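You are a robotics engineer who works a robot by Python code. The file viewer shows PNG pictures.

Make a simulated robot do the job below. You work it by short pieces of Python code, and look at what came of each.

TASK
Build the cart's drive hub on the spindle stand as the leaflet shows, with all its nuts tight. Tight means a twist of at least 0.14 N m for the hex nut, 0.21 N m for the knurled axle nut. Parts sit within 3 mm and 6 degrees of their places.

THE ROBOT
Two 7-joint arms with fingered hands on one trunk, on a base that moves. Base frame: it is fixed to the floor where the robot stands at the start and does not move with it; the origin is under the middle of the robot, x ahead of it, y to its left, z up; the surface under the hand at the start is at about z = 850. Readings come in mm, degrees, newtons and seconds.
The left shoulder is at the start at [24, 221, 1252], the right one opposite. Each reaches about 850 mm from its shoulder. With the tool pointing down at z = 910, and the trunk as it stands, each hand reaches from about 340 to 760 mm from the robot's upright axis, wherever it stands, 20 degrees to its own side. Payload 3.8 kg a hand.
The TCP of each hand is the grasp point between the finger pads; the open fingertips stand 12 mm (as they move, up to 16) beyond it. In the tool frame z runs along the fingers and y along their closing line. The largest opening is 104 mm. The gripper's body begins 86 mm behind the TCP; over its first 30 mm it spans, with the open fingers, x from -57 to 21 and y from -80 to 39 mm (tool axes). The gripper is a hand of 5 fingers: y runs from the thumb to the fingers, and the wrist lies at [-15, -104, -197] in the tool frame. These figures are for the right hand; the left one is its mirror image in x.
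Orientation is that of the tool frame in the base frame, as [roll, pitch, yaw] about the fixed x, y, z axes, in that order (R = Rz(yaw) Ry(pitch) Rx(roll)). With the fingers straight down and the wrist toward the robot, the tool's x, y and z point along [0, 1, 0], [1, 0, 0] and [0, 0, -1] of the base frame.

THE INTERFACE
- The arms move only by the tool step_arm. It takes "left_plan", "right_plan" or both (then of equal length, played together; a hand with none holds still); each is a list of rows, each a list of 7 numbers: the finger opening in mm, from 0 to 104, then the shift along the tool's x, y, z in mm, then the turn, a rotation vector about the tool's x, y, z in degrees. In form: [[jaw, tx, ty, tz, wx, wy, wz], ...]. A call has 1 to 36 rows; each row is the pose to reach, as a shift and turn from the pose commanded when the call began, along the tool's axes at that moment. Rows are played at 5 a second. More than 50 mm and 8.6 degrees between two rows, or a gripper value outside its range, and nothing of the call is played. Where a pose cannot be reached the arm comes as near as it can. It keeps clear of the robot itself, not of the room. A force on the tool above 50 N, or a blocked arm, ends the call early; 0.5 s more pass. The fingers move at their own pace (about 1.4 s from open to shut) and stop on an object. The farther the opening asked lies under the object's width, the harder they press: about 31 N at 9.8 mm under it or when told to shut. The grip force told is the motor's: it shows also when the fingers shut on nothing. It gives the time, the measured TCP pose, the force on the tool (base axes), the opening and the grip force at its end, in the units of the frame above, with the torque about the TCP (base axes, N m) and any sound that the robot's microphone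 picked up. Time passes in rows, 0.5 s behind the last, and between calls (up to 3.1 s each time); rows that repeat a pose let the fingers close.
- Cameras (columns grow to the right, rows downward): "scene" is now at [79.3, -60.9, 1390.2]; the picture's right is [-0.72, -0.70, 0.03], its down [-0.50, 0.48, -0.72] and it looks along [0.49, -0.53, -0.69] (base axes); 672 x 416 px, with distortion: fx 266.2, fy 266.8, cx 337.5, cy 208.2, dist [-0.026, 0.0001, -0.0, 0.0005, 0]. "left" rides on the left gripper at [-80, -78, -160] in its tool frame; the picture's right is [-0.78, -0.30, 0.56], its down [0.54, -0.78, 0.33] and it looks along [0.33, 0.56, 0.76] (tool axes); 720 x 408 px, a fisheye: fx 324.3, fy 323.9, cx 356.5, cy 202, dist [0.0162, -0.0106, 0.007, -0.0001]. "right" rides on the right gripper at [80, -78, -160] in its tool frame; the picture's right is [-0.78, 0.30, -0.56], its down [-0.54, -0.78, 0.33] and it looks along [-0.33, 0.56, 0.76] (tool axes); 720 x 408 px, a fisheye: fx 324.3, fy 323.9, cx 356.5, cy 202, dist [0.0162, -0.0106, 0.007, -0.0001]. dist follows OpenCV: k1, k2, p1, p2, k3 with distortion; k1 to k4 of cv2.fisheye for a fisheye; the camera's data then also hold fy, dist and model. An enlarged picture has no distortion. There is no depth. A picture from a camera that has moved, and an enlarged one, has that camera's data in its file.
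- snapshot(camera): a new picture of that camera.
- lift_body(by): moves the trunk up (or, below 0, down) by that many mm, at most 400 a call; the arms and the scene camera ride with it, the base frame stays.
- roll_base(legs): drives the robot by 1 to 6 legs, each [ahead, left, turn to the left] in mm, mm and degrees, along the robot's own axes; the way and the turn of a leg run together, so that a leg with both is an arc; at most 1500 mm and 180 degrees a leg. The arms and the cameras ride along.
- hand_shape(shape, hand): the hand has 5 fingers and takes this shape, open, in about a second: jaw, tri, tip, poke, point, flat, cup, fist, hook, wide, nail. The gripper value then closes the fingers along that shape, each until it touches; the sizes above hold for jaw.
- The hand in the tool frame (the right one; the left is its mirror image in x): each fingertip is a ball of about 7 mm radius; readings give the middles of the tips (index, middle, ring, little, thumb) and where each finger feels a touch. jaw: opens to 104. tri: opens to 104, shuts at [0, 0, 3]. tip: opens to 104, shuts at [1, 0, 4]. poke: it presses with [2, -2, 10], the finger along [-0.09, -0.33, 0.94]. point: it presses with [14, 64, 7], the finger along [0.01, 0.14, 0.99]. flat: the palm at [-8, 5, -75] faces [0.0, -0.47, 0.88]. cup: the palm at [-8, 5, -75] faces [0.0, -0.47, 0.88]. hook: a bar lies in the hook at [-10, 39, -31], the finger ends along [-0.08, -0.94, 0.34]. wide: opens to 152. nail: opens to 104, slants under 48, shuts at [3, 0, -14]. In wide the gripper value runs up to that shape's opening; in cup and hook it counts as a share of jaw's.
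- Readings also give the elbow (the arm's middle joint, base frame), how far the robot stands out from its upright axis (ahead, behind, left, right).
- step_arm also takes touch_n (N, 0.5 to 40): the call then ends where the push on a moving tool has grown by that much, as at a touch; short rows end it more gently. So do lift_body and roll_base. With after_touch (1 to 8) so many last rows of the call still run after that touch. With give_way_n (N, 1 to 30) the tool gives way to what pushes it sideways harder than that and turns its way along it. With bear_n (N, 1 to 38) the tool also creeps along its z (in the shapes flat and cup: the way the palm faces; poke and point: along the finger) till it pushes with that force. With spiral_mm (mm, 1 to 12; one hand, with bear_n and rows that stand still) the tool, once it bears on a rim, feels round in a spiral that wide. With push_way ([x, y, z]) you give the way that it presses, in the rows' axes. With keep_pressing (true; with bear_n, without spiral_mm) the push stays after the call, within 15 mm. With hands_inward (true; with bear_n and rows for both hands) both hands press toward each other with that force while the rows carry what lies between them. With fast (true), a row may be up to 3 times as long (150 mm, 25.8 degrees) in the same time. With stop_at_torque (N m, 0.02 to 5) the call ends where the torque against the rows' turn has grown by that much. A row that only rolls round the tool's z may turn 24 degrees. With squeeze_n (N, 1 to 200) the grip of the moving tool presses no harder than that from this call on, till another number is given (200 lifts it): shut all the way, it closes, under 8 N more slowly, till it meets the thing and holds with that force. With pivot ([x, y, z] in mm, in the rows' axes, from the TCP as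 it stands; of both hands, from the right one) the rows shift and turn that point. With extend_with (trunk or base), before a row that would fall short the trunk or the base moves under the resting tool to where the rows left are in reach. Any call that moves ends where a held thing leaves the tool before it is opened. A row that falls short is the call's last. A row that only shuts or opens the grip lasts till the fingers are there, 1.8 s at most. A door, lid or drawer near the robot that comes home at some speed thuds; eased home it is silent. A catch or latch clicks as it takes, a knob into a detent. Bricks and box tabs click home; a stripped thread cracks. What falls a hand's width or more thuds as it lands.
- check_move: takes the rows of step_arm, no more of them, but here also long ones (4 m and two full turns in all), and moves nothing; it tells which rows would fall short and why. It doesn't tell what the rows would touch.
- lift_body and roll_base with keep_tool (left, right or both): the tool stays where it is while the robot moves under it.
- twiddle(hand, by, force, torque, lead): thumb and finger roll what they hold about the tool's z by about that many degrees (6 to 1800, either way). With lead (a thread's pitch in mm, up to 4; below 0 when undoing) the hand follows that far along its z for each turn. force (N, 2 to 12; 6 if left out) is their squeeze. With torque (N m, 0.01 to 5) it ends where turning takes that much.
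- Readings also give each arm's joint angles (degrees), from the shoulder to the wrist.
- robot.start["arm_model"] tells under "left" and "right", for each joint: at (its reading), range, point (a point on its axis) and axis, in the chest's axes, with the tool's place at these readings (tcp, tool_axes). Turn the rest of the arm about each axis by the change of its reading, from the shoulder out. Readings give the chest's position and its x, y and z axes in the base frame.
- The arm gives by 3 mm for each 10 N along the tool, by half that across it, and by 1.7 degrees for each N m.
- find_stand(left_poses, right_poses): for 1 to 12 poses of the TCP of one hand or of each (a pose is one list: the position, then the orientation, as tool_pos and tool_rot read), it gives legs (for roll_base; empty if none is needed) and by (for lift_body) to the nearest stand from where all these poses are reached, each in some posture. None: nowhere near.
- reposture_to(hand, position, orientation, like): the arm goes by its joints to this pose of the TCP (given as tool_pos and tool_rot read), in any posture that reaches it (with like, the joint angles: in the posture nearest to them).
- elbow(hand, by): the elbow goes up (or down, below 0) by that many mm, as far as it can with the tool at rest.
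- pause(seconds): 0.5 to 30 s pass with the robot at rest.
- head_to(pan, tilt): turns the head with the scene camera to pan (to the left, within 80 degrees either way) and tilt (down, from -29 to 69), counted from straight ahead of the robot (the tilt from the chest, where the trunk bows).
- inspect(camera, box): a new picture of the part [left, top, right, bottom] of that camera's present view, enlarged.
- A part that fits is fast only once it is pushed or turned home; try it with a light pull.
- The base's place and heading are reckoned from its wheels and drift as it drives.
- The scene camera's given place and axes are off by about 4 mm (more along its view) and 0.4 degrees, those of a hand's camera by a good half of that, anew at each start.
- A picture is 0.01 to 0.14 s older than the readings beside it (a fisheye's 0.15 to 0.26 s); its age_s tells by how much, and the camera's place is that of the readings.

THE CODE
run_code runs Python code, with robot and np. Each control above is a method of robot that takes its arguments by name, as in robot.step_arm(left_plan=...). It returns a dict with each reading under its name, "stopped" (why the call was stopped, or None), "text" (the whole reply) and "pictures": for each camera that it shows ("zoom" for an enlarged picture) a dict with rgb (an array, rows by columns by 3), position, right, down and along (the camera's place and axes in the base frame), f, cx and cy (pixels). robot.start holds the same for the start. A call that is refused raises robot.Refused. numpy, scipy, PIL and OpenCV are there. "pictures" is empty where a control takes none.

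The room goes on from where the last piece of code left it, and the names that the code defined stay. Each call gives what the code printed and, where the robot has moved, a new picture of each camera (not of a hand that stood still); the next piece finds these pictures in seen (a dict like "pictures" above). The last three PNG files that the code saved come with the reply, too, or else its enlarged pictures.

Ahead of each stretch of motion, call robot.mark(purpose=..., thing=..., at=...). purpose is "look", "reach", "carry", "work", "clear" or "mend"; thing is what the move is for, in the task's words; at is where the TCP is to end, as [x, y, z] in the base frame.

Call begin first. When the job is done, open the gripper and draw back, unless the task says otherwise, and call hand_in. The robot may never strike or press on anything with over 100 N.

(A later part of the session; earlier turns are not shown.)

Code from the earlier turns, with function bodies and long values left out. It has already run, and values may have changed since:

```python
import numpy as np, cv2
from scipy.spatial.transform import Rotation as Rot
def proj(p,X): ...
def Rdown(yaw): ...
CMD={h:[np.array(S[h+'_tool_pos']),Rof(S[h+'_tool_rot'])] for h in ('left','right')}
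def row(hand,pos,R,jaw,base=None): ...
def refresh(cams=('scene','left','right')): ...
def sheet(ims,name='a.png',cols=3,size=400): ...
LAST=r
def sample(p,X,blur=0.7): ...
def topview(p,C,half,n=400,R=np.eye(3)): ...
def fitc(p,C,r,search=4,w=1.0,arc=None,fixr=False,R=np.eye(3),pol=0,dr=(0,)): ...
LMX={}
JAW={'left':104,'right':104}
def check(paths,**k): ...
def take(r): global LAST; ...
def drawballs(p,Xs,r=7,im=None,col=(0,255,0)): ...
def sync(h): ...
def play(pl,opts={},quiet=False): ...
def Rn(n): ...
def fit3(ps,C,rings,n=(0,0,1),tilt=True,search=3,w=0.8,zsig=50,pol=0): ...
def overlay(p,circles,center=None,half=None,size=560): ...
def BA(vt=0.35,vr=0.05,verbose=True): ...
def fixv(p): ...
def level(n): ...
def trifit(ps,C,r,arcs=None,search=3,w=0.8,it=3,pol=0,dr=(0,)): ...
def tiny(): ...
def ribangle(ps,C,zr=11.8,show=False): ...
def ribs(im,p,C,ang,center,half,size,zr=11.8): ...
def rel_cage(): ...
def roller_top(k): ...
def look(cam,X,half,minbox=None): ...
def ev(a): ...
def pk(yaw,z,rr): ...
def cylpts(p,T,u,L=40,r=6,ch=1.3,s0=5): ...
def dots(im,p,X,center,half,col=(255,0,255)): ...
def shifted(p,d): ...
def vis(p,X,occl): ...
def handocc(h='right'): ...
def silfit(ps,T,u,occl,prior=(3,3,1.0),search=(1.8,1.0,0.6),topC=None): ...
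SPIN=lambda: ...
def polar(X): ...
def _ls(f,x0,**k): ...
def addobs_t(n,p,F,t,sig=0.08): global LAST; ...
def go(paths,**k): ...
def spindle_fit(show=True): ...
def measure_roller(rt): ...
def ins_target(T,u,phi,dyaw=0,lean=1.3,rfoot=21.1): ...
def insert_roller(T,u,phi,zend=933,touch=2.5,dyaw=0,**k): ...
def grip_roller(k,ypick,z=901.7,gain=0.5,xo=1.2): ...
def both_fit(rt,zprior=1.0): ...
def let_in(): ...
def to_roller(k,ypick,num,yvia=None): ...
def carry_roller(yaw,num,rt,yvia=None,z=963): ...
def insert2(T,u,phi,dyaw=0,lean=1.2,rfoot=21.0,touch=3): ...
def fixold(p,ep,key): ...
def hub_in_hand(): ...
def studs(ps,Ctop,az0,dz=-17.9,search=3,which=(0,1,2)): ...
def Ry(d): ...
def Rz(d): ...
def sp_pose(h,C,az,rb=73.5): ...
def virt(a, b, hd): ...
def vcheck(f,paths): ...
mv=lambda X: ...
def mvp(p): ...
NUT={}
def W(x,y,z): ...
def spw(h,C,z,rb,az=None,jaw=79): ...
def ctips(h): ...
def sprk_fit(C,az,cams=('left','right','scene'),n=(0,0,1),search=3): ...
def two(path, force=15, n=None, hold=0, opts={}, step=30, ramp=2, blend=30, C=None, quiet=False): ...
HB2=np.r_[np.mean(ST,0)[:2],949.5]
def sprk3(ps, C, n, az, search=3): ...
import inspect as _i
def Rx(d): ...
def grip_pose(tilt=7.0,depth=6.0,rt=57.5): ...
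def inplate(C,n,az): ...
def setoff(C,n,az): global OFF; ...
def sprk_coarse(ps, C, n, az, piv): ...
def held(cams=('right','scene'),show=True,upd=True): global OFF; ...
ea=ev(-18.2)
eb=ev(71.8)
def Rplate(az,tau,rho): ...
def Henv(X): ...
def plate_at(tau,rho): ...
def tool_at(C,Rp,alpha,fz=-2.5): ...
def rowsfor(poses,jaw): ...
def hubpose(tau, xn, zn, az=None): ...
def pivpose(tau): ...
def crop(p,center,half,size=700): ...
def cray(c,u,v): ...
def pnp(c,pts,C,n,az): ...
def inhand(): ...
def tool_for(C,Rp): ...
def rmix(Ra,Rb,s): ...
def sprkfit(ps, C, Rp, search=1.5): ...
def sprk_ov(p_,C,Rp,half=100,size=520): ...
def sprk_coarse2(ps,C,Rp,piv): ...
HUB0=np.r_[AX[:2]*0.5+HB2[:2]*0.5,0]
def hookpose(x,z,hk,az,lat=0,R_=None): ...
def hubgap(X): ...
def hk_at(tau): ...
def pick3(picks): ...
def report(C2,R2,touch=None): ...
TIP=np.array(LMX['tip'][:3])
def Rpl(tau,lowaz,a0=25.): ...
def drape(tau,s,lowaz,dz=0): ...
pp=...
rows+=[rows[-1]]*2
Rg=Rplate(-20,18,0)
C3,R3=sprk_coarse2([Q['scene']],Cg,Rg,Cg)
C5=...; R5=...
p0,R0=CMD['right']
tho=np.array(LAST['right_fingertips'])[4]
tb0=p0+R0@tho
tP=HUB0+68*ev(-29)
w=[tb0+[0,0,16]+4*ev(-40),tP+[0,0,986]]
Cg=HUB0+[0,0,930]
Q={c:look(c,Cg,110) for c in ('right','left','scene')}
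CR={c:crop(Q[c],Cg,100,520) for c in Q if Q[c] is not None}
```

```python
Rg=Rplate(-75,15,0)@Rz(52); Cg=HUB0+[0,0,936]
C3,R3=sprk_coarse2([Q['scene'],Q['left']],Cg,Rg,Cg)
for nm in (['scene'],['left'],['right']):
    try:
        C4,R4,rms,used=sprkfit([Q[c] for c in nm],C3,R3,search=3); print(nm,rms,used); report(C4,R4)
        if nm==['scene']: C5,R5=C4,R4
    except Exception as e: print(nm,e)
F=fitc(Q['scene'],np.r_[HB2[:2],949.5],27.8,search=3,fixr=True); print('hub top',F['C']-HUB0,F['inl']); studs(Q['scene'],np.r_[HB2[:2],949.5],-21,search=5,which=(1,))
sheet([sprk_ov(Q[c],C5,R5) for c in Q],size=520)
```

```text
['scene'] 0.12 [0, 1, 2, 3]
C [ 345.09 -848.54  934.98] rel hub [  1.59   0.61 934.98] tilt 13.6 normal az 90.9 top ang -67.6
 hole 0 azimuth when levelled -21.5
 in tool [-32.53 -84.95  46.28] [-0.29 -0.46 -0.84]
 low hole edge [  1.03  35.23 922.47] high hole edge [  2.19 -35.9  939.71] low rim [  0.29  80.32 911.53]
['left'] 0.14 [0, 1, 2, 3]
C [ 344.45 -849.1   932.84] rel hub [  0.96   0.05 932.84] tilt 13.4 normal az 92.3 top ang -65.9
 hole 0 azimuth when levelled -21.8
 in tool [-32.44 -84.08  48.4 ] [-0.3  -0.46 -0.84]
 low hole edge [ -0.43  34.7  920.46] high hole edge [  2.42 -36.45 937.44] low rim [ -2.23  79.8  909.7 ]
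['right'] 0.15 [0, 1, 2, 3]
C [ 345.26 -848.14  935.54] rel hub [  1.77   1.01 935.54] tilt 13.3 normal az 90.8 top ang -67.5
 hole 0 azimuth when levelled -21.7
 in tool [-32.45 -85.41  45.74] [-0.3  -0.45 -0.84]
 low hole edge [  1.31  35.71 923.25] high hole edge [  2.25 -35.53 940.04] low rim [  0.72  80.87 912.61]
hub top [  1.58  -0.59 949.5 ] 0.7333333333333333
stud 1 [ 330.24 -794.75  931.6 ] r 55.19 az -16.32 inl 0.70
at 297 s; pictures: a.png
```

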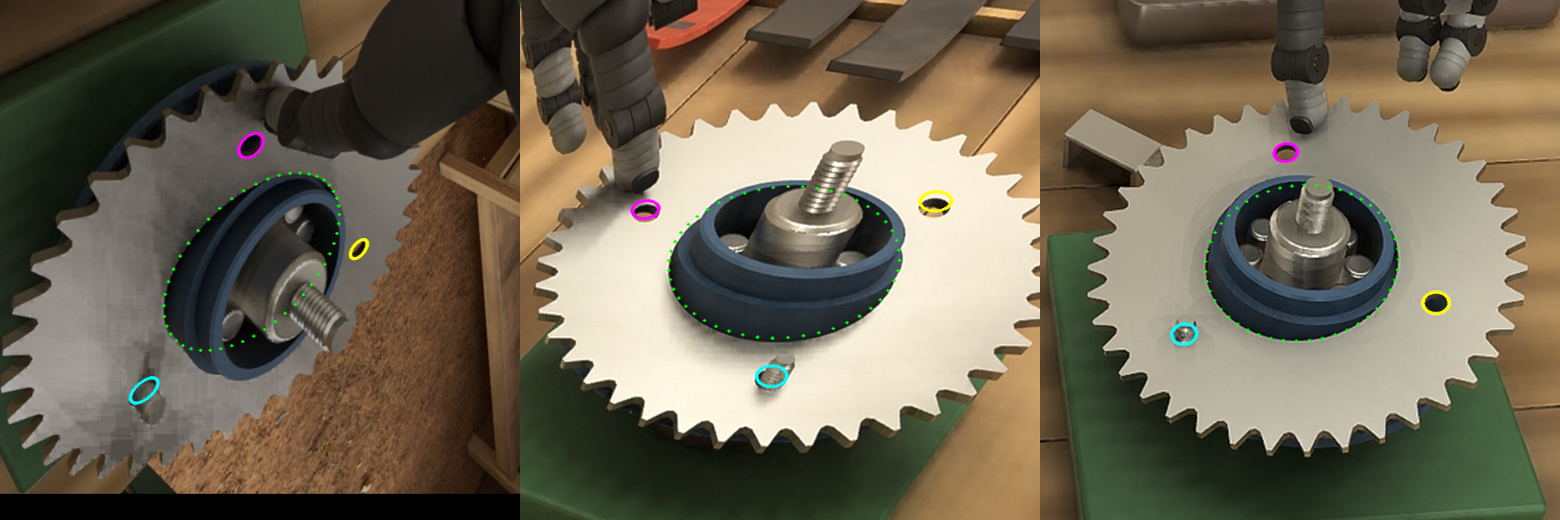

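```python
p0,R0=CMD['right']; tb0=p0+R0@tho
tP=HUB0+69*ev(-85)
w=[HUB0+69*ev(-38)+[0,0,962],HUB0+69*ev(-62)+[0,0,967],tP+[0,0,967],tP+[0,0,962]]
robot.mark(purpose='work',thing='sprocket, pressed level onto the studs',at=[float(v) for v in tP+[0,0,936]-R0@tho])
r=go({'right':[(t-R0@tho,R0,66) for t in w]},step=18,ramp=1,blend=8,quiet=True)
r=go({'right':[(tP+[0,0,936]-R0@tho,R0,66)]},step=4,ramp=1,hold=2,opts=dict(touch_n=15))
refresh(); Cg=HUB0+[0,0,925]
Q={c:look(c,Cg,110) for c in ('right','left','scene')}; CR={c:crop(Q[c],Cg,100,520) for c in Q if Q[c] is not None}
sheet([CR[c][0] for c in CR],size=520)
```

```text
t=300.4 stopped=None
 right pos [362.3, -953.4, 928.1] rot [-164.5, 22.9, 23.6] F [-0.1, -1.1, -0.1] M [0.01, 0.01, 0.03] gap 64.4 grip 0.0 q [86, 26, -102, 65, 68, -96, 85]
 left_mean force: [0.05, -0.65, 0.22] | right_mean force: [0.12, -0.04, -0.01]
  meas-cmd [-0.29  1.17 -0.25] cmd [ 362.59 -954.57  928.35] rows 10
  meas-target [-0.29  1.17 -0.25]
at 300 s; pictures: scene, right, a.png
```

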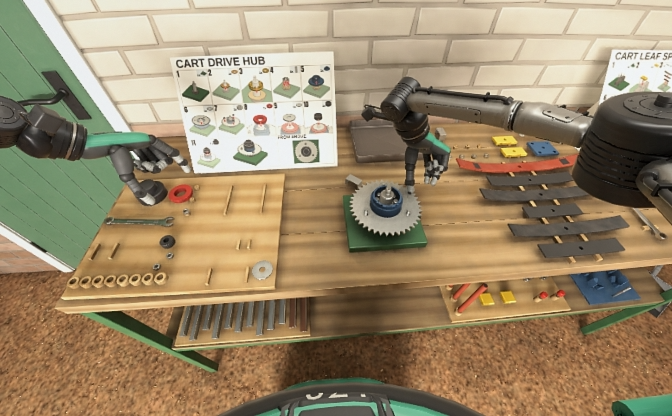

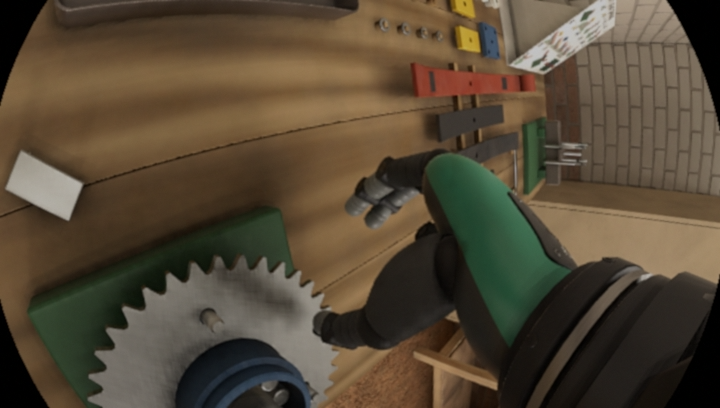

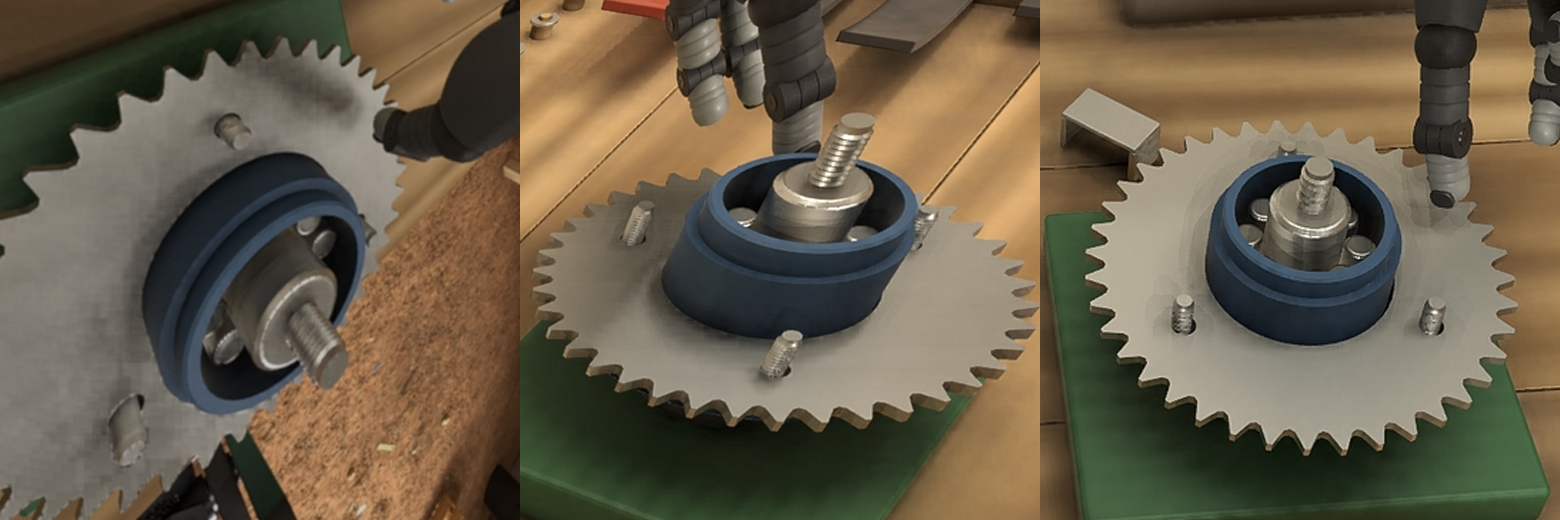

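```python
F=fitc(Q['scene'],np.r_[HB2[:2],949.5],27.8,search=3,fixr=True); print('hub top',F['C'],F['inl']); HB3=F['C']
ST={}
for c in ('scene','left','right'):
    print(c); ST[c]=studs(Q[c],HB3,-21,search=5)
# teeth: fit plate height and tilt from the outline of the tooth tips
def toothline(az0):
    pts=[]
    for k in range(39):
        a=az0+k*360/39
        for da,r_ in ((-0.75,83),(0.75,83),(3.9,75.5),(5.3,75.5)): pts.append(r_*ev(a+da))
    return np.array(pts)
ims=[]
for c in ('scene','left','right'):
    im,M=crop(Q[c],HUB0+[0,0,920],95,520)
    for uv in proj(Q[c],np.r_[HB3[:2],915.6]+toothline(-21.3))*M[0,0]+M[:,2]: cv2.circle(im,(int(uv[0]*4),int(uv[1]*4)),4,(255,0,0),-1,cv2.LINE_AA,2)
    ims.append(im)
sheet(ims,size=520)
```

```text
hub top [ 344.78 -849.71  949.5 ] 0.7333333333333333
scene
stud 0 [ 392.31 -864.88  931.6 ] r 51.71 az -18.61 inl 0.66
stud 1 [ 337.04 -796.24  931.6 ] r 52.51 az -23.16 inl 0.88
stud 2 [ 299.98 -878.59  931.6 ] r 52.81 az -385.10 inl 0.60
left
stud 0 [ 394.14 -867.13  931.6 ] r 54.19 az -20.24 inl 0.82
stud 1 [ 337.12 -793.79  931.6 ] r 54.94 az -23.55 inl 0.91
stud 2 [ 304.67 -887.39  931.6 ] r 54.90 az -374.72 inl 0.54
right
stud 0 [ 394.88 -870.1   931.6 ] r 55.97 az -22.83 inl 0.81
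stud 1 [ 336.77 -796.17  931.6 ] r 52.61 az -22.88 inl 0.77
stud 2 [ 307.63 -883.38  931.6 ] r 49.97 az -375.54 inl 0.69
at 300 s; pictures: a.png
```

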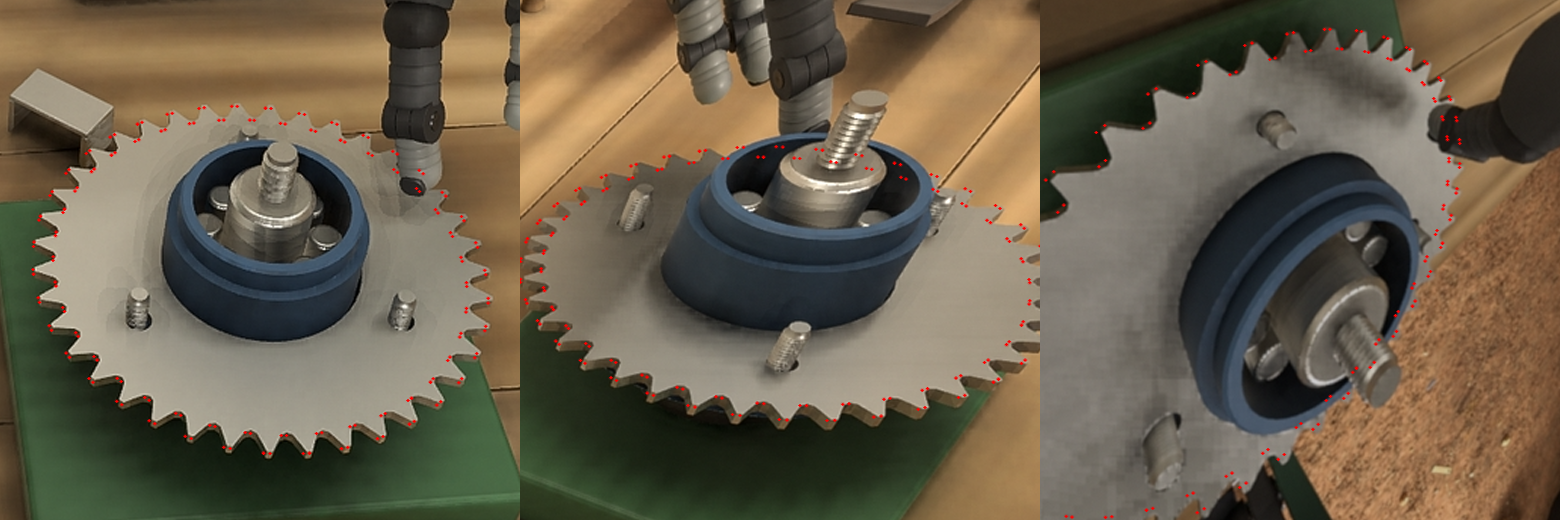

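```python
def teethfit(ps,C,Rp,verbose=False):
    x=np.zeros(6); shp=np.array([83,0.75,75.5,3.9])
    def geo(x): return C+x[:3],Rot.from_rotvec(x[3:]/80).as_matrix()@Rp
    def flanks(shp):
        P=[];N=[]
        for k in range(39):
            for sg in (1,-1):
                A=shp[0]*ev(k*360/39+sg*shp[1]); B=shp[2]*ev(k*360/39+sg*shp[3]); t=(B-A)/np.linalg.norm(B-A); nn=sg*np.array([t[1],-t[0],0])
                for s in (0.25,0.5,0.75): P.append(A+s*(B-A)); N.append(nn)
        return np.array(P),np.array(N)
    for it,w in enumerate((2.0,1.2,0.8,0.6)):
        c,R_=geo(x); P,N=flanks(shp); g=np.linspace(-w,w,21); D=[]
        for p_ in ps:
            X=c+(P[:,None]+g[None,:,None]*N[:,None])@R_.T; I=np.nan_to_num(sample(p_,X,1.0)); G=np.linalg.norm(np.gradient(I,axis=1),axis=2)
            k=G[:,1:-1].argmax(1)+1; st=G.max(1); ok=(st>np.percentile(st,25))&(k>1)&(k<19)
            # only flanks whose side wall is hidden
            v=p_['position']-(c+P@R_.T); ok&=((N@R_.T)*v).sum(1)<0
            D.append((p_['position'],X[np.arange(len(P)),k][ok]-p_['position'],np.where(ok)[0]))
        def f(y):
            c,R_=geo(y[:6]); P,N=flanks([83,y[6],75.5,y[7]]); out=[]
            for o_,d,idx in D:
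                nn=R_[:,2]; L=(o_+d*(((c-o_)@nn)/(d@nn))[:,None]-c)@R_; out.append(((L-P[idx])*N[idx]).sum(1))
            return np.r_[np.concatenate(out),(y[6]-0.75)*3,(y[7]-3.9)*3]
        s_=_ls(f,np.r_[x,shp[1],shp[3]],loss='cauchy',f_scale=0.15); x=s_.x[:6]; shp[1],shp[3]=s_.x[6:]
    c,R_=geo(x); return c,R_,float(np.median(np.abs(s_.fun))),shp
for c in ('scene','left','right'):
    Ct_,Rt_,m,shp=teethfit([Q[c]],np.r_[HB3[:2],915.6],Rz(-21.3)); print(c,Ct_,Rt_[:,2].round(3).tolist(),'az %.2f'%np.degrees(np.arctan2(Rt_[1,0],Rt_[0,0])),round(m,3),shp)
```

```text
scene [ 343.64 -849.85  918.21] [0.001, -0.001, 1.0] az -21.33 0.099 [83.    0.75 75.5   3.52]
left [ 343.21 -852.92  914.27] [-0.009, -0.002, 1.0] az -21.44 0.119 [83.    0.78 75.5   3.88]
right [ 344.39 -850.23  917.82] [-0.0, -0.005, 1.0] az -21.63 0.095 [83.    0.75 75.5   3.52]
at 300 s; pictures: none, as the robot has not moved
```

```python
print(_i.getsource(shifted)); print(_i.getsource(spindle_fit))
Z={c:look(c,HUB0+[0,0,955],45) for c in ('scene','left','right')}
QA={}; ZA={}
for c in Z:
    F=fitc(Z[c],TIP,4.96,search=4,fixr=True,w=0.6); d=TIP-F['C']; print(c,'tip offset',d,round(F['inl'],2))
    v=TIP-Z[c]['position']; v/=np.linalg.norm(v); d=d-v*(d@v)
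    QA[c]=shifted(Q[c],d); ZA[c]=shifted(Z[c],d)
for cams in (('scene','left'),('scene','right'),('left','right'),('scene','left','right')):
    C_,n_,q_=fit3([ZA[c] for c in cams],HB3,[(27.8,0,None),(31.5,0,None)],search=2.5,tilt=False)
    Ct_,Rt_,m,shp=teethfit([QA[c] for c in cams],np.r_[HB3[:2],916.5],Rz(-21.3))
    print(cams,'hub',C_,'| plate',Ct_,round(m,2),'diff %.1f'%(C_[2]-Ct_[2]))
sheet([overlay(ZA[c],[(C_,27.8),(C_,31.5),(TIP,4.96)],HUB0+[0,0,955],42,520) for c in ZA],size=520)
```

```text
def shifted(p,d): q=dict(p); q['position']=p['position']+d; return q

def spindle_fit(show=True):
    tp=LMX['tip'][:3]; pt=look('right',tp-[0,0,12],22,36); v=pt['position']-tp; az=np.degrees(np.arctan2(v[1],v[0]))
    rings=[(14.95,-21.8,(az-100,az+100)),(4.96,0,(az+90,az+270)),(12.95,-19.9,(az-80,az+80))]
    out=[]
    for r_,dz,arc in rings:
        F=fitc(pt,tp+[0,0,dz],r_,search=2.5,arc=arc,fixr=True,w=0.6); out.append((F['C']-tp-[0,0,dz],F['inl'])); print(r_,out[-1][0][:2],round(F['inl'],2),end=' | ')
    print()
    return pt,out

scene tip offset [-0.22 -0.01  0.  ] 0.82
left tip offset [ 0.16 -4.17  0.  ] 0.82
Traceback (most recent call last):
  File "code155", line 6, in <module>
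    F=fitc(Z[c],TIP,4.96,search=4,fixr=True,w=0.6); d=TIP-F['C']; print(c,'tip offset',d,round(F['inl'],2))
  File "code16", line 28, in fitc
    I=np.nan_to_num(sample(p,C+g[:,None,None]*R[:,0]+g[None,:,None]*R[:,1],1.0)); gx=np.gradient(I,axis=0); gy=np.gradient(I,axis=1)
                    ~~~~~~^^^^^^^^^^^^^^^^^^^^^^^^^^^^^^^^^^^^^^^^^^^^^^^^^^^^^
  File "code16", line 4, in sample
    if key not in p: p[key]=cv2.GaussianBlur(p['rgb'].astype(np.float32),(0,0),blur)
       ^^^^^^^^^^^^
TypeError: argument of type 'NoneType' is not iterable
at 300 s; pictures: 1266_zoom.png, 1267_zoom.png
```

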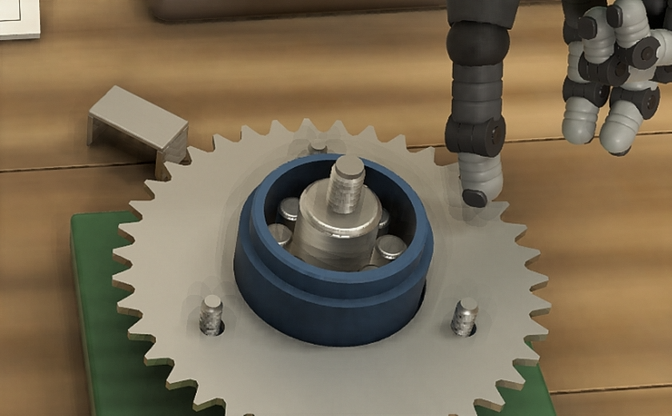

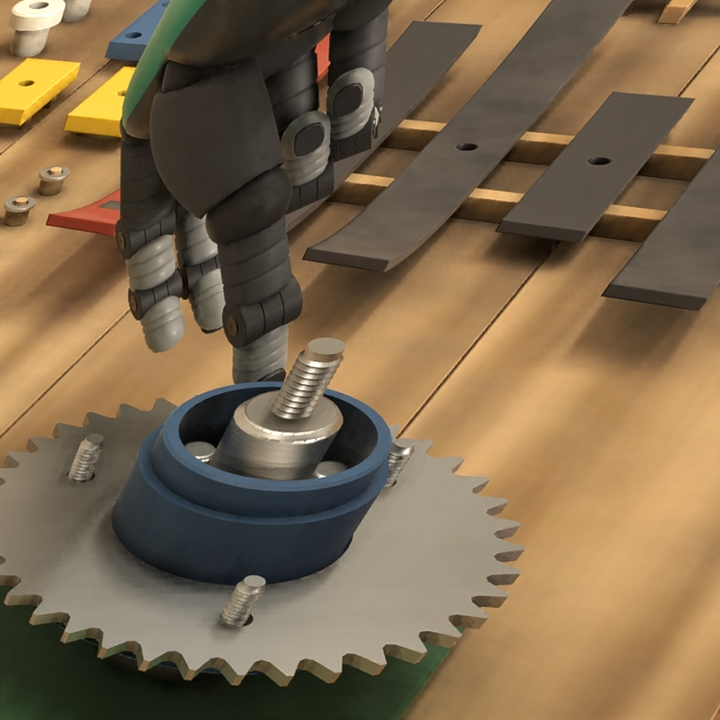

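```python
QA={}; ZA={}
for c in ('scene','left'):
    F=fitc(Z[c],TIP,4.96,search=5,fixr=True,w=0.6); d=TIP-F['C']
    v=TIP-Z[c]['position']; v/=np.linalg.norm(v); d=d-v*(d@v); print(c,d)
    QA[c]=shifted(Q[c],d); ZA[c]=shifted(Z[c],d)
cams=('scene','left')
C_,n_,q_=fit3([ZA[c] for c in cams],HB3,[(27.8,0,None),(31.5,0,None)],search=2.5,tilt=False)
Ct_,Rt_,m,shp=teethfit([QA[c] for c in cams],np.r_[HB3[:2],916.5],Rz(-21.3))
print('hub',C_,q_,'| plate',Ct_,round(m,2),'diff %.1f'%(C_[2]-Ct_[2]))
for k in range(3):
    X=np.r_[C_[:2],931.6]+54*ev(-21.8+120*k)
    try: S_,_,q_=fit3([ZA[c] for c in cams],X,[(2.97,0,None)],search=2,tilt=False,w=0.5); print('stud',k,S_,q_,S_-C_)
    except Exception as e: print(e)
sheet([overlay(ZA[c],[(C_,27.8),(C_,31.5),(TIP,4.96)]+[(np.r_[C_[:2],C_[2]-17.9]+54*ev(-21.8+120*k),3) for k in range(3)]+[(Ct_+54*ev(-21.3+120*k),4.65) for k in range(3)],HUB0+[0,0,940],62,700) for c in ZA],size=700,cols=2)
```

```text
scene [-0.16 -0.07 -0.09]
left [ 0.64 -0.86  1.59]
hub [ 344.45 -849.81  949.67] [(0.65, 112), (0.48, 98), (0.66, 116), (0.38, 107)] | plate [ 344.25 -850.47  917.08] 0.13 diff 32.6
stud 0 [ 394.21 -869.59  932.11] [(0.72, 105), (0.56, 105)] [ 49.76 -19.78 -17.56]
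stud 1 [ 336.95 -796.37  931.63] [(0.83, 116), (0.55, 105)] [ -7.49  53.44 -18.04]
stud 2 [ 302.03 -883.14  931.3 ] [(0.78, 118), (0.63, 97)] [-42.41 -33.33 -18.37]
at 300 s; pictures: a.png
```

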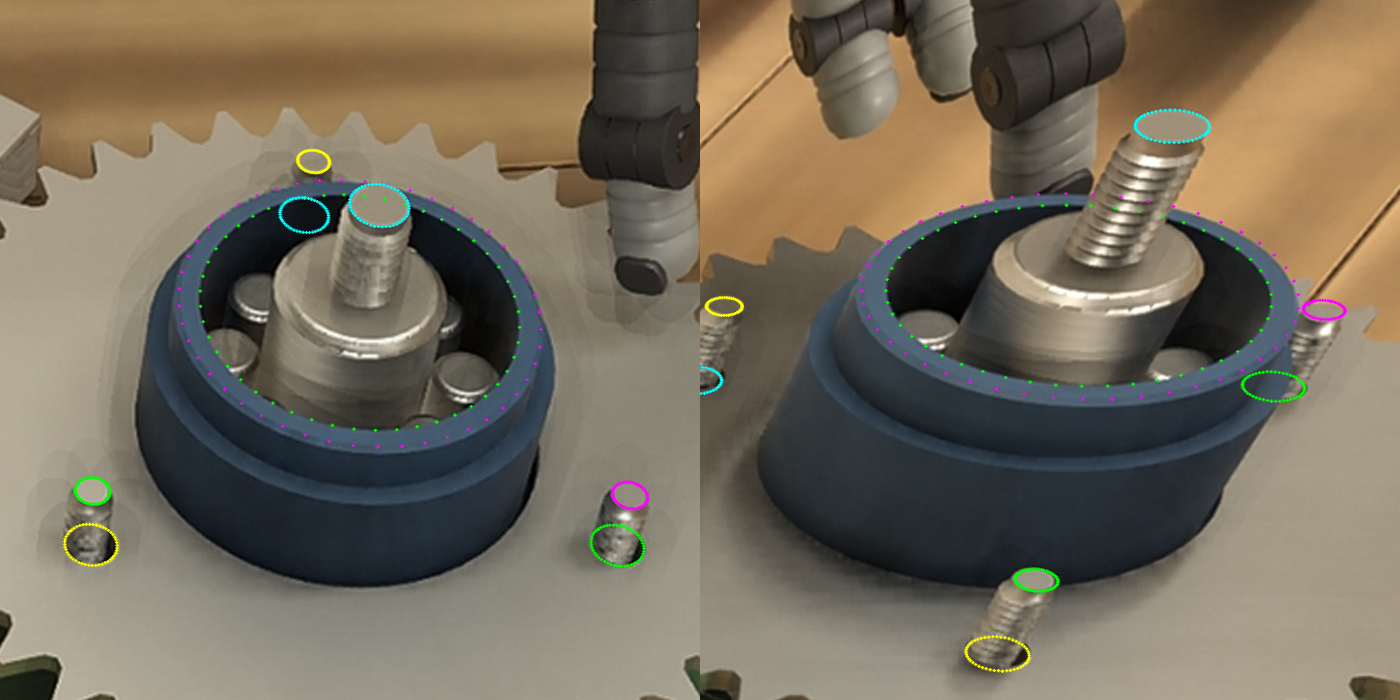

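```python
STUD=[np.array([394.2,-869.6,931.7]),np.array([336.95,-796.4,931.7]),np.array([302.0,-883.1,931.7])]; PLZ=917.1
def pitch(p_,top,r_,z0,z1):
    v=p_['position']-top; az=np.degrees(np.arctan2(v[1],v[0])); z=np.arange(z0,z1,0.05); out=[]
    for da in (-30,-10,10,30):
        X=np.r_[top[:2],0]+r_*ev(az+da)+z[:,None]*[0,0,1.]; I=sample(p_,X,0.6).sum(1); I-=np.polyval(np.polyfit(z,I,2),z)
        ps_=np.arange(0.8,4,0.01); A=np.array([np.sum(I*np.hanning(len(z))*np.exp(2j*np.pi*z/q)) for q in ps_]); k=np.abs(A).argmax(); out.append((round(ps_[k],2),round(np.degrees(np.angle(A[k])))))
    return out
print('spindle',pitch(ZA['left'],TIP,5.8,958.5,974),pitch(ZA['scene'],TIP,5.8,958.5,974))
print('stud',pitch(ZA['left'],STUD[1],3.8,918.5,929.5))
qz=look('right',STUD[0]-[0,0,6],16,30); print('stud (right cam)',pitch(qz,STUD[0],3.8,919,929.5))
def reach(h,pos,yaw):
    r=robot.check_move(**{h+'_plan':[row(h,pos,Rdown(yaw),50,CMD[h])]}); t=[l for l in r['text'].split('\n') if 'fingertips' not in l]; return 'ok' if 'every row' in t[0] else ' '.join(t)[:260]
for k,yw in ((1,98),(1,80),(0,-22),(0,0),(2,38)): print('left stud',k,yw,reach('left',STUD[k]+[0,0,-15],yw))
for k,yw in ((2,38),(2,55),(0,158),(0,135)): print('right stud',k,yw,reach('right',STUD[k]+[0,0,-15],yw))
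for nm in NUT:
    for yw in (70,100,130): print('right',nm,yw,reach('right',np.array(NUT[nm][:3])+[0,0,-12],yw))
sheet([crop(qz,STUD[0]-[0,0,6],14,500)[0],crop(ZA['left'],STUD[1]-[0,0,6],14,500)[0],crop(ZA['left'],TIP-[0,0,10],16,500)[0]],size=500)
```

```text
Traceback (most recent call last):
  File "code157", line 9, in <module>
    print('spindle',pitch(ZA['left'],TIP,5.8,958.5,974),pitch(ZA['scene'],TIP,5.8,958.5,974))
                    ~~~~~^^^^^^^^^^^^^^^^^^^^^^^^^^^^^^
  File "code157", line 6, in pitch
    X=np.r_[top[:2],0]+r_*ev(az+da)+z[:,None]*[0,0,1.]; I=sample(p_,X,0.6).sum(1); I-=np.polyval(np.polyfit(z,I,2),z)
                                                                                      ~~~~~~~~~~^^^^^^^^^^^^^^^^^^^^^
ValueError: operands could not be broadcast together with shapes (310,) (3,)
at 300 s; pictures: none, as the robot has not moved
```

```python
def pitch(p_,top,r_,z0,z1):
    v=p_['position']-top; az=np.degrees(np.arctan2(v[1],v[0])); z=np.arange(z0,z1,0.05); out=[]
    for da in (-30,-10,10,30):
        X=np.r_[top[:2],0]+r_*ev(az+da)+z[:,None]*[0,0,1.]; I=sample(p_,X[None],0.6).reshape(-1,3).sum(1); I=I-np.polyval(np.polyfit(z-z0,I,2),z-z0)
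        ps_=np.arange(0.8,4,0.01); A=np.array([np.sum(I*np.hanning(len(z))*np.exp(2j*np.pi*(z-z.mean())/q)) for q in ps_]); k=np.abs(A).argmax(); out.append((float(round(ps_[k],2)),round(np.degrees(np.angle(A[k])))))
    return out
print('spindle',pitch(ZA['left'],TIP,5.8,958.5,974),pitch(ZA['scene'],TIP,5.8,958.5,974))
print('stud',pitch(ZA['left'],STUD[1],3.8,918.5,929.5))
qz=look('right',STUD[0]-[0,0,6],16,30); print('stud (right cam)',pitch(qz,STUD[0],3.8,919,929.5))
def reach(h,pos,yaw):
    r=robot.check_move(**{h+'_plan':[row(h,pos,Rdown(yaw),50,CMD[h])]}); t=[l for l in r['text'].split('\n') if 'fingertips' not in l]; return 'ok' if 'every row' in t[0] else ' '.join(t)[:260]
for k,yw in ((1,98),(1,80),(0,-22),(0,0),(2,38)): print('left stud',k,yw,reach('left',STUD[k]+[0,0,-15],yw))
for k,yw in ((2,38),(2,55),(0,158),(0,135)): print('right stud',k,yw,reach('right',STUD[k]+[0,0,-15],yw))
for nm in NUT:
    for yw in (70,100,130): print('right',nm,yw,reach('right',np.array(NUT[nm][:3])+[0,0,-12],yw))
sheet([crop(qz,STUD[0]-[0,0,6],14,500)[0],crop(ZA['left'],STUD[1]-[0,0,6],14,500)[0],crop(ZA['left'],TIP-[0,0,10],16,500)[0]],size=500)
```

```text
spindle [(1.74, -123), (1.75, -124), (1.76, -135), (1.74, -118)] [(3.92, 136), (3.5, -33), (3.73, -75), (3.48, -31)]
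stud [(1.26, -177), (1.24, -139), (2.98, 34), (2.47, -28)]
stud (right cam) [(1.26, 88), (1.25, -152), (1.26, -95), (1.26, -21)]
left stud 1 98 ok
left stud 1 80 ok
left stud 0 -22 ok
left stud 0 0 ok
left stud 2 38 ok
right stud 2 38 ok
right stud 2 55 ok
right stud 0 158 ok
right stud 0 135 ok
right nutA 70 right hand would fall short: row 1 (row 1: joint 2 at its end (1 is at the shoulder); short by 211.0 mm and 20.0 degrees; no clear posture reaches the last pose from here; it does with the base 0.0 mm ahead and 100.0 to the left and the trunk moved by -300.0; 
right nutA 100 right hand would fall short: row 1 (row 1: joint 2 at its end (1 is at the shoulder); short by 163.0 mm and 23.0 degrees; no clear posture reaches the last pose from here; it does with the base 71.0 mm ahead and 71.0 to the left and the trunk moved by -150.0; 
right nutA 130 right hand would fall short: row 1 (row 1: joint 2 at its end (1 is at the shoulder); short by 133.0 mm and 25.0 degrees; no clear posture reaches the last pose from here; it does with the base 71.0 mm ahead and 71.0 to the left and the trunk moved by -150.0; 
right nutB 70 right hand would fall short: row 1 (row 1: joint 2 at its end (1 is at the shoulder); short by 157.0 mm and 15.0 degrees; no clear posture reaches the last pose from here; it does with the base 0.0 mm ahead and 100.0 to the left and the trunk moved by -150.0; 
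right nutB 100 right hand would fall short: row 1 (row 1: the arm would meet the robot's body; short by 100.0 mm and 14.0 degrees; no clear posture reaches the last pose from here; it does with the base 71.0 mm ahead and 71.0 to the left; it does with the tool turned by [25.
right nutB 130 right hand would fall short: row 1 (row 1: the arm would meet the robot's body; short by 60.0 mm and 11.0 degrees; no clear posture reaches the last pose from here; it does with the base 71.0 mm ahead and 71.0 to the left; it does with the tool turned by [19.0
right nutC 70 right hand would fall short: row 1 (row 1: joint 2 at its end (1 is at the shoulder); short by 178.0 mm and 16.0 degrees; no clear posture reaches the last pose from here; it does with the base 0.0 mm ahead and 200.0 to the left; with extend_with the robot loo
right nutC 100 right hand would fall short: row 1 (row 1: joint 2 at its end (1 is at the shoulder); short by 120.0 mm and 16.0 degrees; no clear posture reaches the last pose from here; it does with the base 0.0 mm ahead and 100.0 to the left; with extend_with the robot loo
right nutC 130 right hand would fall short: row 1 (row 1: joint 2 at its end (1 is at the shoulder); short by 78.0 mm and 14.0 degrees; no clear posture reaches the last pose from here; it does with the base 71.0 mm ahead and 71.0 to the left; with extend_with the robot look
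at 300 s; pictures: scene, a.png
```

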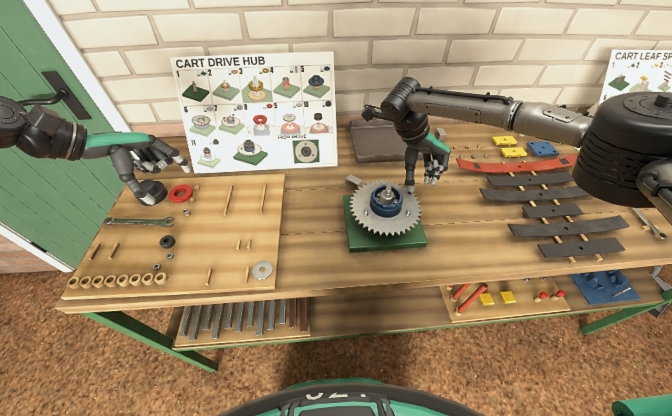

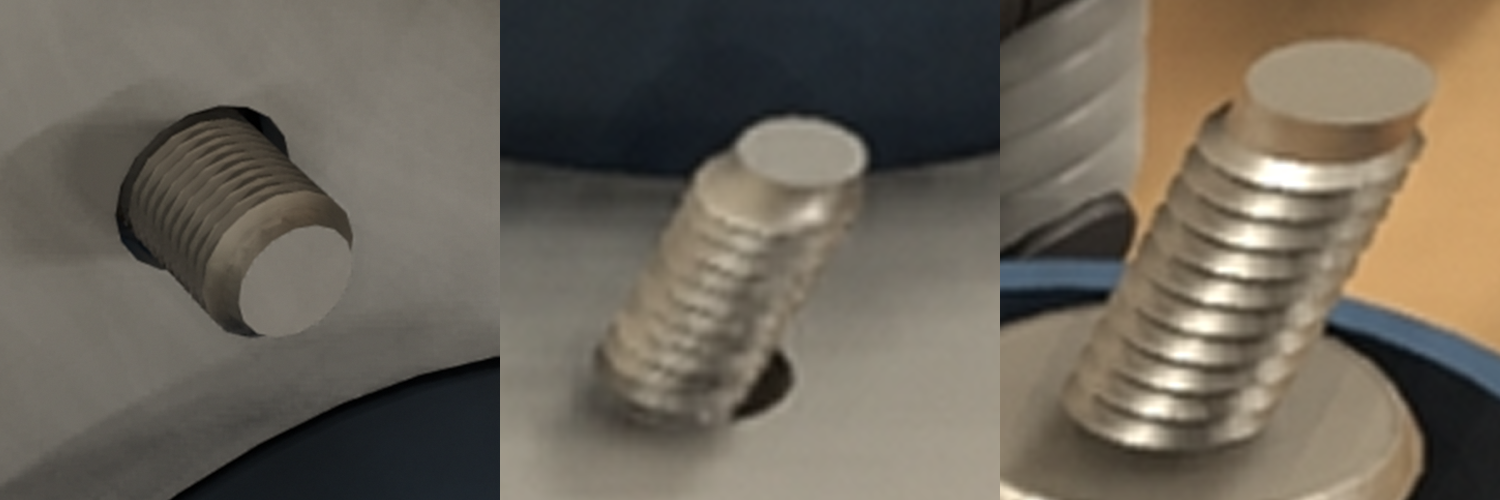

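```python
refresh()
Cn=np.array([440,-365,865.])
qs=look('scene',Cn,130); ql=look('left',Cn+[20,-10,0],110)
print(ql is None)
ims=[topview(qs,np.r_[Cn[:2],868],120,720)]
for im in ims:
    for v in range(-120,121,20):
        cv2.putText(im,str(int(Cn[0]+v)),(2,int(360-3*v)),0,0.35,(255,255,255)); cv2.putText(im,str(int(Cn[1]+v)),(int(360-3*v)-14,715),0,0.35,(255,255,255))
ims.append(crop(qs,Cn,130,720)[0])
sheet(ims,cols=2,size=720)
print({k:np.round(v,1) for k,v in LMX.items()})
```

```text
False
{'bw': array([ 488.6, -219.3,  873.9,   15.4]), 'collar': array([ 343.1, -848.2,  889.7,   29.8]), 'hub': array([ 396.9, -447.3,  917.9,   27.8]), 'knurl': array([ 460.9, -357.5,  875.9,    6.3]), 'red': array([ 608.4, -389.1,  874.8,   15.7]), 'sh1': array([ 584.9, -563.4,  873.6,    4.7]), 'sh2': array([ 521.8, -494.3,  873.7,    4.7]), 'sh3': array([ 493.5, -583.4,  873.7,    4.7]), 'sprk': array([ 533.4, -547. ,  873.7,   36.6]), 'tip': array([ 343.4, -848.4,  977.2,    5. ]), 'washer': array([ 315.8, -547.7,  865. ,    6.5])}
at 300 s; pictures: a.png
```

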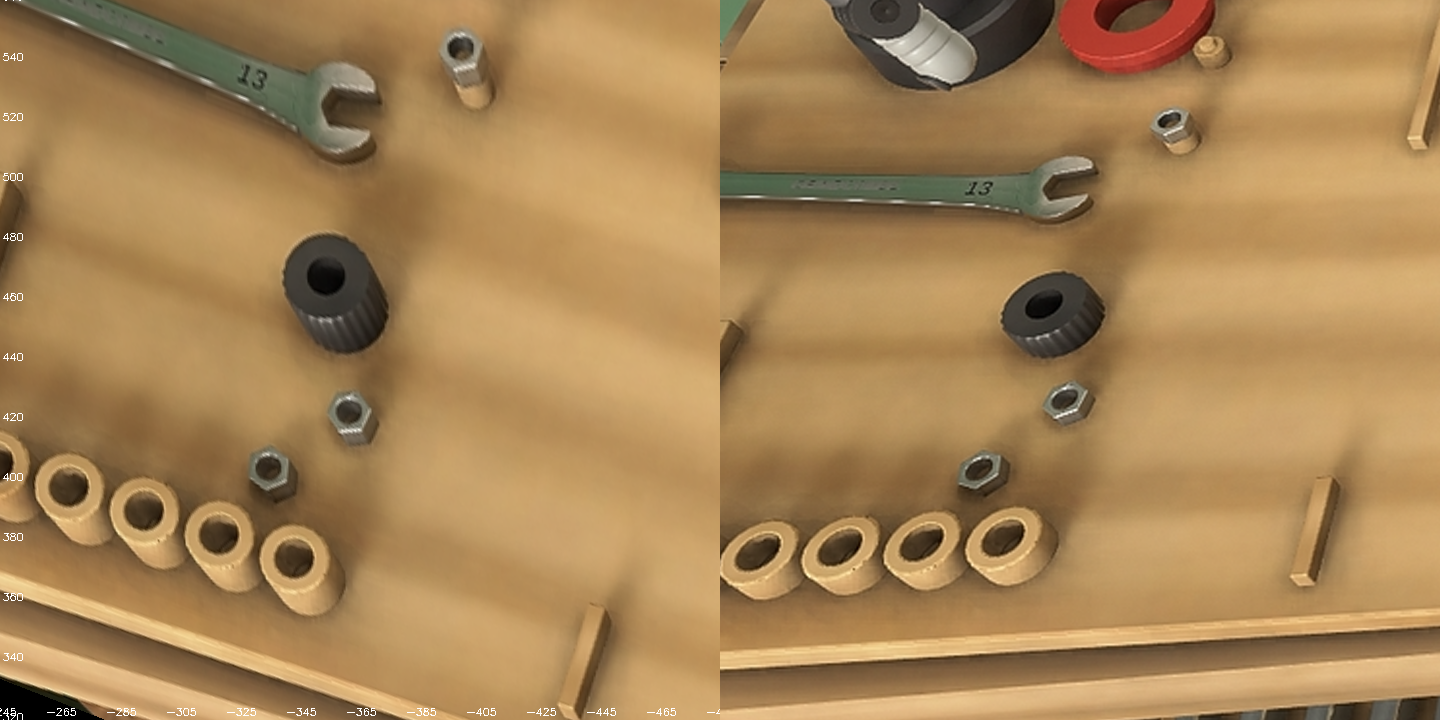

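```python
NA=np.array(NUT['nutA'][:3]); NAIL=np.array([-1.5,0,-14.5])
RA_=Rdown(101); preA=NA+[0,0,24]-RA_@NAIL
park=HUB0+30*ea-190*eb+[0,0,1010]; Rpark=Rdown(85)@Ry(28)
p0,R0=CMD['right']
paths={'right':[(p0+[0,-8,45],R0,66),(park,Rpark,66)],'left':[(preA+[0,0,45],RA_,30),(preA,RA_,25)]}
check(paths)
robot.mark(purpose='reach',thing='first hex nut',at=[float(v) for v in preA-[0,0,27]])
r=robot.hand_shape(shape='nail',hand='left'); take(r); JAW['left']=104
r=go(paths,hold=3)
print(np.array(LAST['left_fingertips']))
refresh()
q=look('left',NA+[0,0,8],32,30); T=ctips('left')[[0,4]]
qq=dict(q); qq['rgb']=drawballs(q,list(T))
sheet([overlay(qq,[(NA,4.3)],NA+[0,0,10],34,600),topview(q,NA,14,600)],cols=2,size=600)
```

```text
12 rows: every row is in reach
t=304.7 stopped=None
 right pos [314.6, -1039.3, 1008.9] rot [179.9, -27.8, 85.2] F [-0.1, -0.9, -0.5] M [0.01, 0.0, 0.02] gap 64.4 grip 0.0 q [73, 76, -80, 90, 117, -45, -6]
 left pos [532.6, -400.0, 886.4] rot [-179.8, 0.2, 101.0] F [0.3, -0.3, 0.5] M [-0.02, 0.02, -0.01] gap 24.9 grip 0.1 q [51, 63, -68, 98, 34, -64, 75]
 left_mean force: [-0.1, 0.22, -0.34] | right_mean force: [0.28, -0.01, 0.13]
  meas-cmd [ 1.95 -0.29 -1.1 ] cmd [  312.65 -1039.01  1010.  ] rows 15
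  meas-cmd [-2.47  0.12  0.96] cmd [ 535.07 -400.12  885.44] rows 15
  meas-target [ 1.95 -0.29 -1.1 ]
  meas-target [-2.47  0.12  0.96]
[[ -2.1  18.8 -13.6]
 [  7.9  -4.7 -46.5]
 [ 24.7  -6.4 -55.9]
 [ 36.   -9.1 -62.7]
 [ -2.1 -20.  -16.7]]
at 305 s; pictures: scene, right, left, a.png
```

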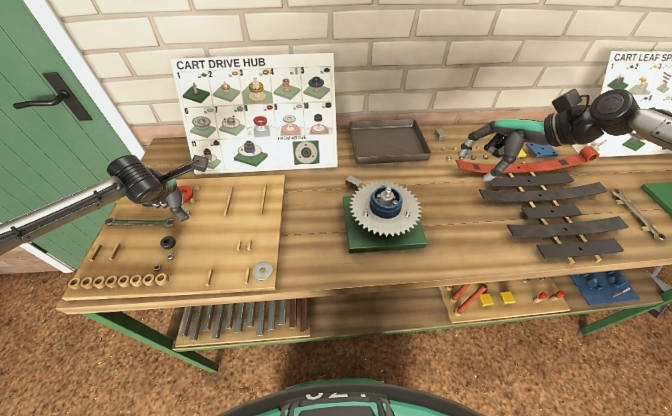

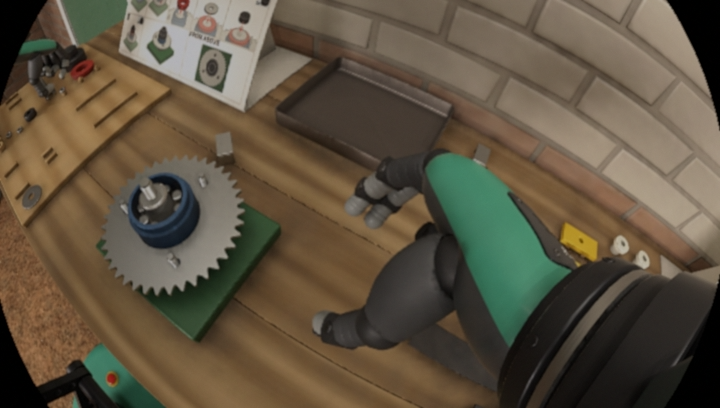

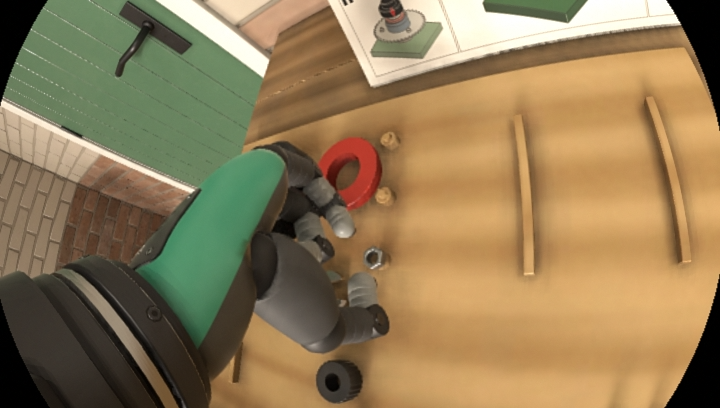

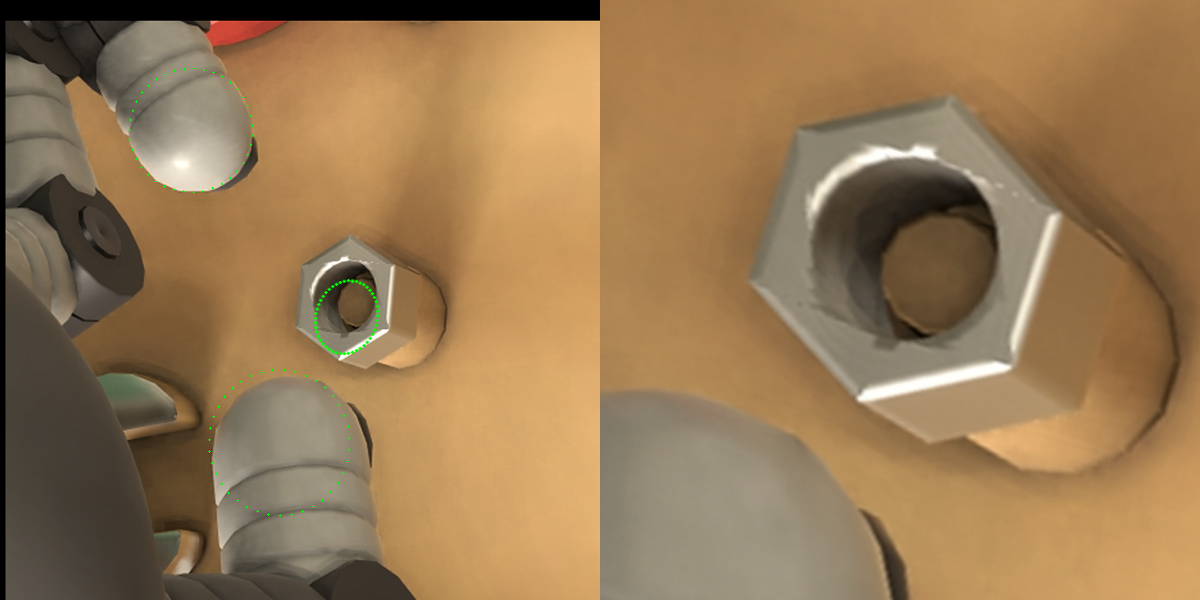

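```python
def hexfit(p_,C,az,search=4,ap=6.4,R=np.eye(3),sides=range(6)):
    C=np.array(C,float); ts=np.linspace(-2.6,2.6,9)
    def pts(c,a):
        P=[];N=[]
        for k in sides:
            n_=R@ev(a+30+60*k); t_=R@ev(a+120+60*k)
            for t in ts: P.append(c+ap*n_+t*t_); N.append(n_)
        return np.array(P),np.array(N)
    if search:
        half=search+10; n=int(2*half/0.1)+1; g=np.linspace(-half,half,n)
        I=np.nan_to_num(sample(p_,C+g[:,None,None]*R[:,0]+g[None,:,None]*R[:,1],1.0)); gx=np.gradient(I,axis=0); gy=np.gradient(I,axis=1); m=int(search/0.1); best=(-1,)
        for a in az+np.arange(-30,30,3.):
            P,N=pts(np.zeros(3),a); P=P@R; N=N@R; sc=np.zeros((2*m+1,2*m+1))
            for p1,n1 in zip(P,N):
                i=int(round((half+p1[0])/0.1)); j=int(round((half+p1[1])/0.1)); sc+=np.sqrt(np.linalg.norm(gx[i-m:i+m+1,j-m:j+m+1]*n1[0]+gy[i-m:i+m+1,j-m:j+m+1]*n1[1],axis=2))
            i,j=np.unravel_index(sc.argmax(),sc.shape)
            if sc[i,j]>best[0]: best=(sc[i,j],i,j,a)
        C=C+(best[1]-m)*0.1*R[:,0]+(best[2]-m)*0.1*R[:,1]; az=best[3]
    for w in (0.6,0.4):
        P,N=pts(C,az); g=np.linspace(-w,w,25); X=P[:,None]+g[None,:,None]*N[:,None]; G=np.linalg.norm(np.gradient(np.nan_to_num(sample(p_,X,1.0)),axis=1),axis=2); E=X[np.arange(len(P)),G.argmax(1)]
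        def f(x):
            P,N=pts(C+x[0]*R[:,0]+x[1]*R[:,1],az+x[2]); return ((E-P)*N).sum(1)
        s_=_ls(f,[0,0,0],loss='cauchy',f_scale=0.15); C=C+s_.x[0]*R[:,0]+s_.x[1]*R[:,1]; az+=s_.x[2]
    return C,az,float(np.mean(np.abs(s_.fun)<0.25))
def hexov(p_,C,az,half=14,size=500,R=np.eye(3),extra=()):
    im,M=crop(p_,C,half,size)
    for c_ in (C,C-6.5*R[:,2]):
        uv=proj(p_,np.array([c_+7.45*R@ev(az+60*k) for k in range(6)]))*M[0,0]+M[:,2]
        for u in uv: cv2.circle(im,(int(u[0]*4),int(u[1]*4)),8,(0,255,0) if c_ is C else (255,0,255),-1,cv2.LINE_AA,2)
    for c_,r_ in extra:
        for u in proj(p_,np.array([c_+r_*ev(a) for a in range(0,360,12)]))*M[0,0]+M[:,2]: cv2.circle(im,(int(u[0]*4),int(u[1]*4)),5,(0,255,255),-1,cv2.LINE_AA,2)
    return im
Cn,an,inl=hexfit(q,NA,-19); print(Cn,an,inl)
tl=np.array(LAST['left_fingertips']); MID=(tl[0]+tl[4])/2; print(MID)
sheet([hexov(q,Cn,an)],cols=1,size=500)
```

```text
[ 537.54 -401.93  875.94] -17.232883979876085 0.8888888888888888
[ -2.1   -0.6  -15.15]
at 305 s; pictures: a.png
```

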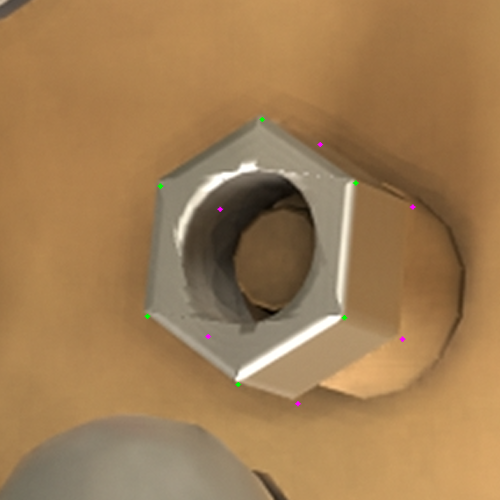

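```python
PIN=np.array([-2.4,-0.3,-14.8]); RA_=Rdown(102.8)
gA=Cn+[0,0,-2.7]-RA_@PIN
r=go({'left':[(gA,RA_,24)]},step=9,ramp=1,hold=3)
print(np.array(LAST['left_fingertips'])[[0,4]])
refresh(); q=look('left',Cn,30,30)
C1,a1,inl=hexfit(q,Cn,an,search=3); print(C1,a1,inl,'in tool',CMD['left'][1].T@(C1-CMD['left'][0]))
qs=look('scene',Cn,40); T=ctips('left')[[0,4]]; qq=dict(q); qq['rgb']=drawballs(q,list(T))
sheet([hexov(qq,C1,a1,30,600),crop(qs,Cn,35,600)[0]],cols=2,size=600)
```

```text
t=306.4 stopped=None
 left pos [535.5, -399.6, 858.3] rot [-179.7, 0.3, 102.7] F [0.4, -0.1, -0.5] M [-0.04, -0.07, -0.03] gap 24.9 grip 0.2 q [52, 61, -71, 94, 32, -62, 78]
 left_mean force: [-0.36, 0.54, -0.18] | right_mean force: [0.04, -0.5, 0.07]
  meas-cmd [-1.8  -0.08 -0.14] cmd [ 537.3  -399.52  858.44] rows 8
  meas-target [-1.8  -0.08 -0.14]
[[ -2.2  20.5 -14.7]
 [ -2.1 -20.4 -15.5]]
[ 536.77 -402.03  875.94] -17.645927618527615 0.7777777777777778 in tool [ -2.33  -1.07 -17.5 ]
at 306 s; pictures: scene, left, a.png
```

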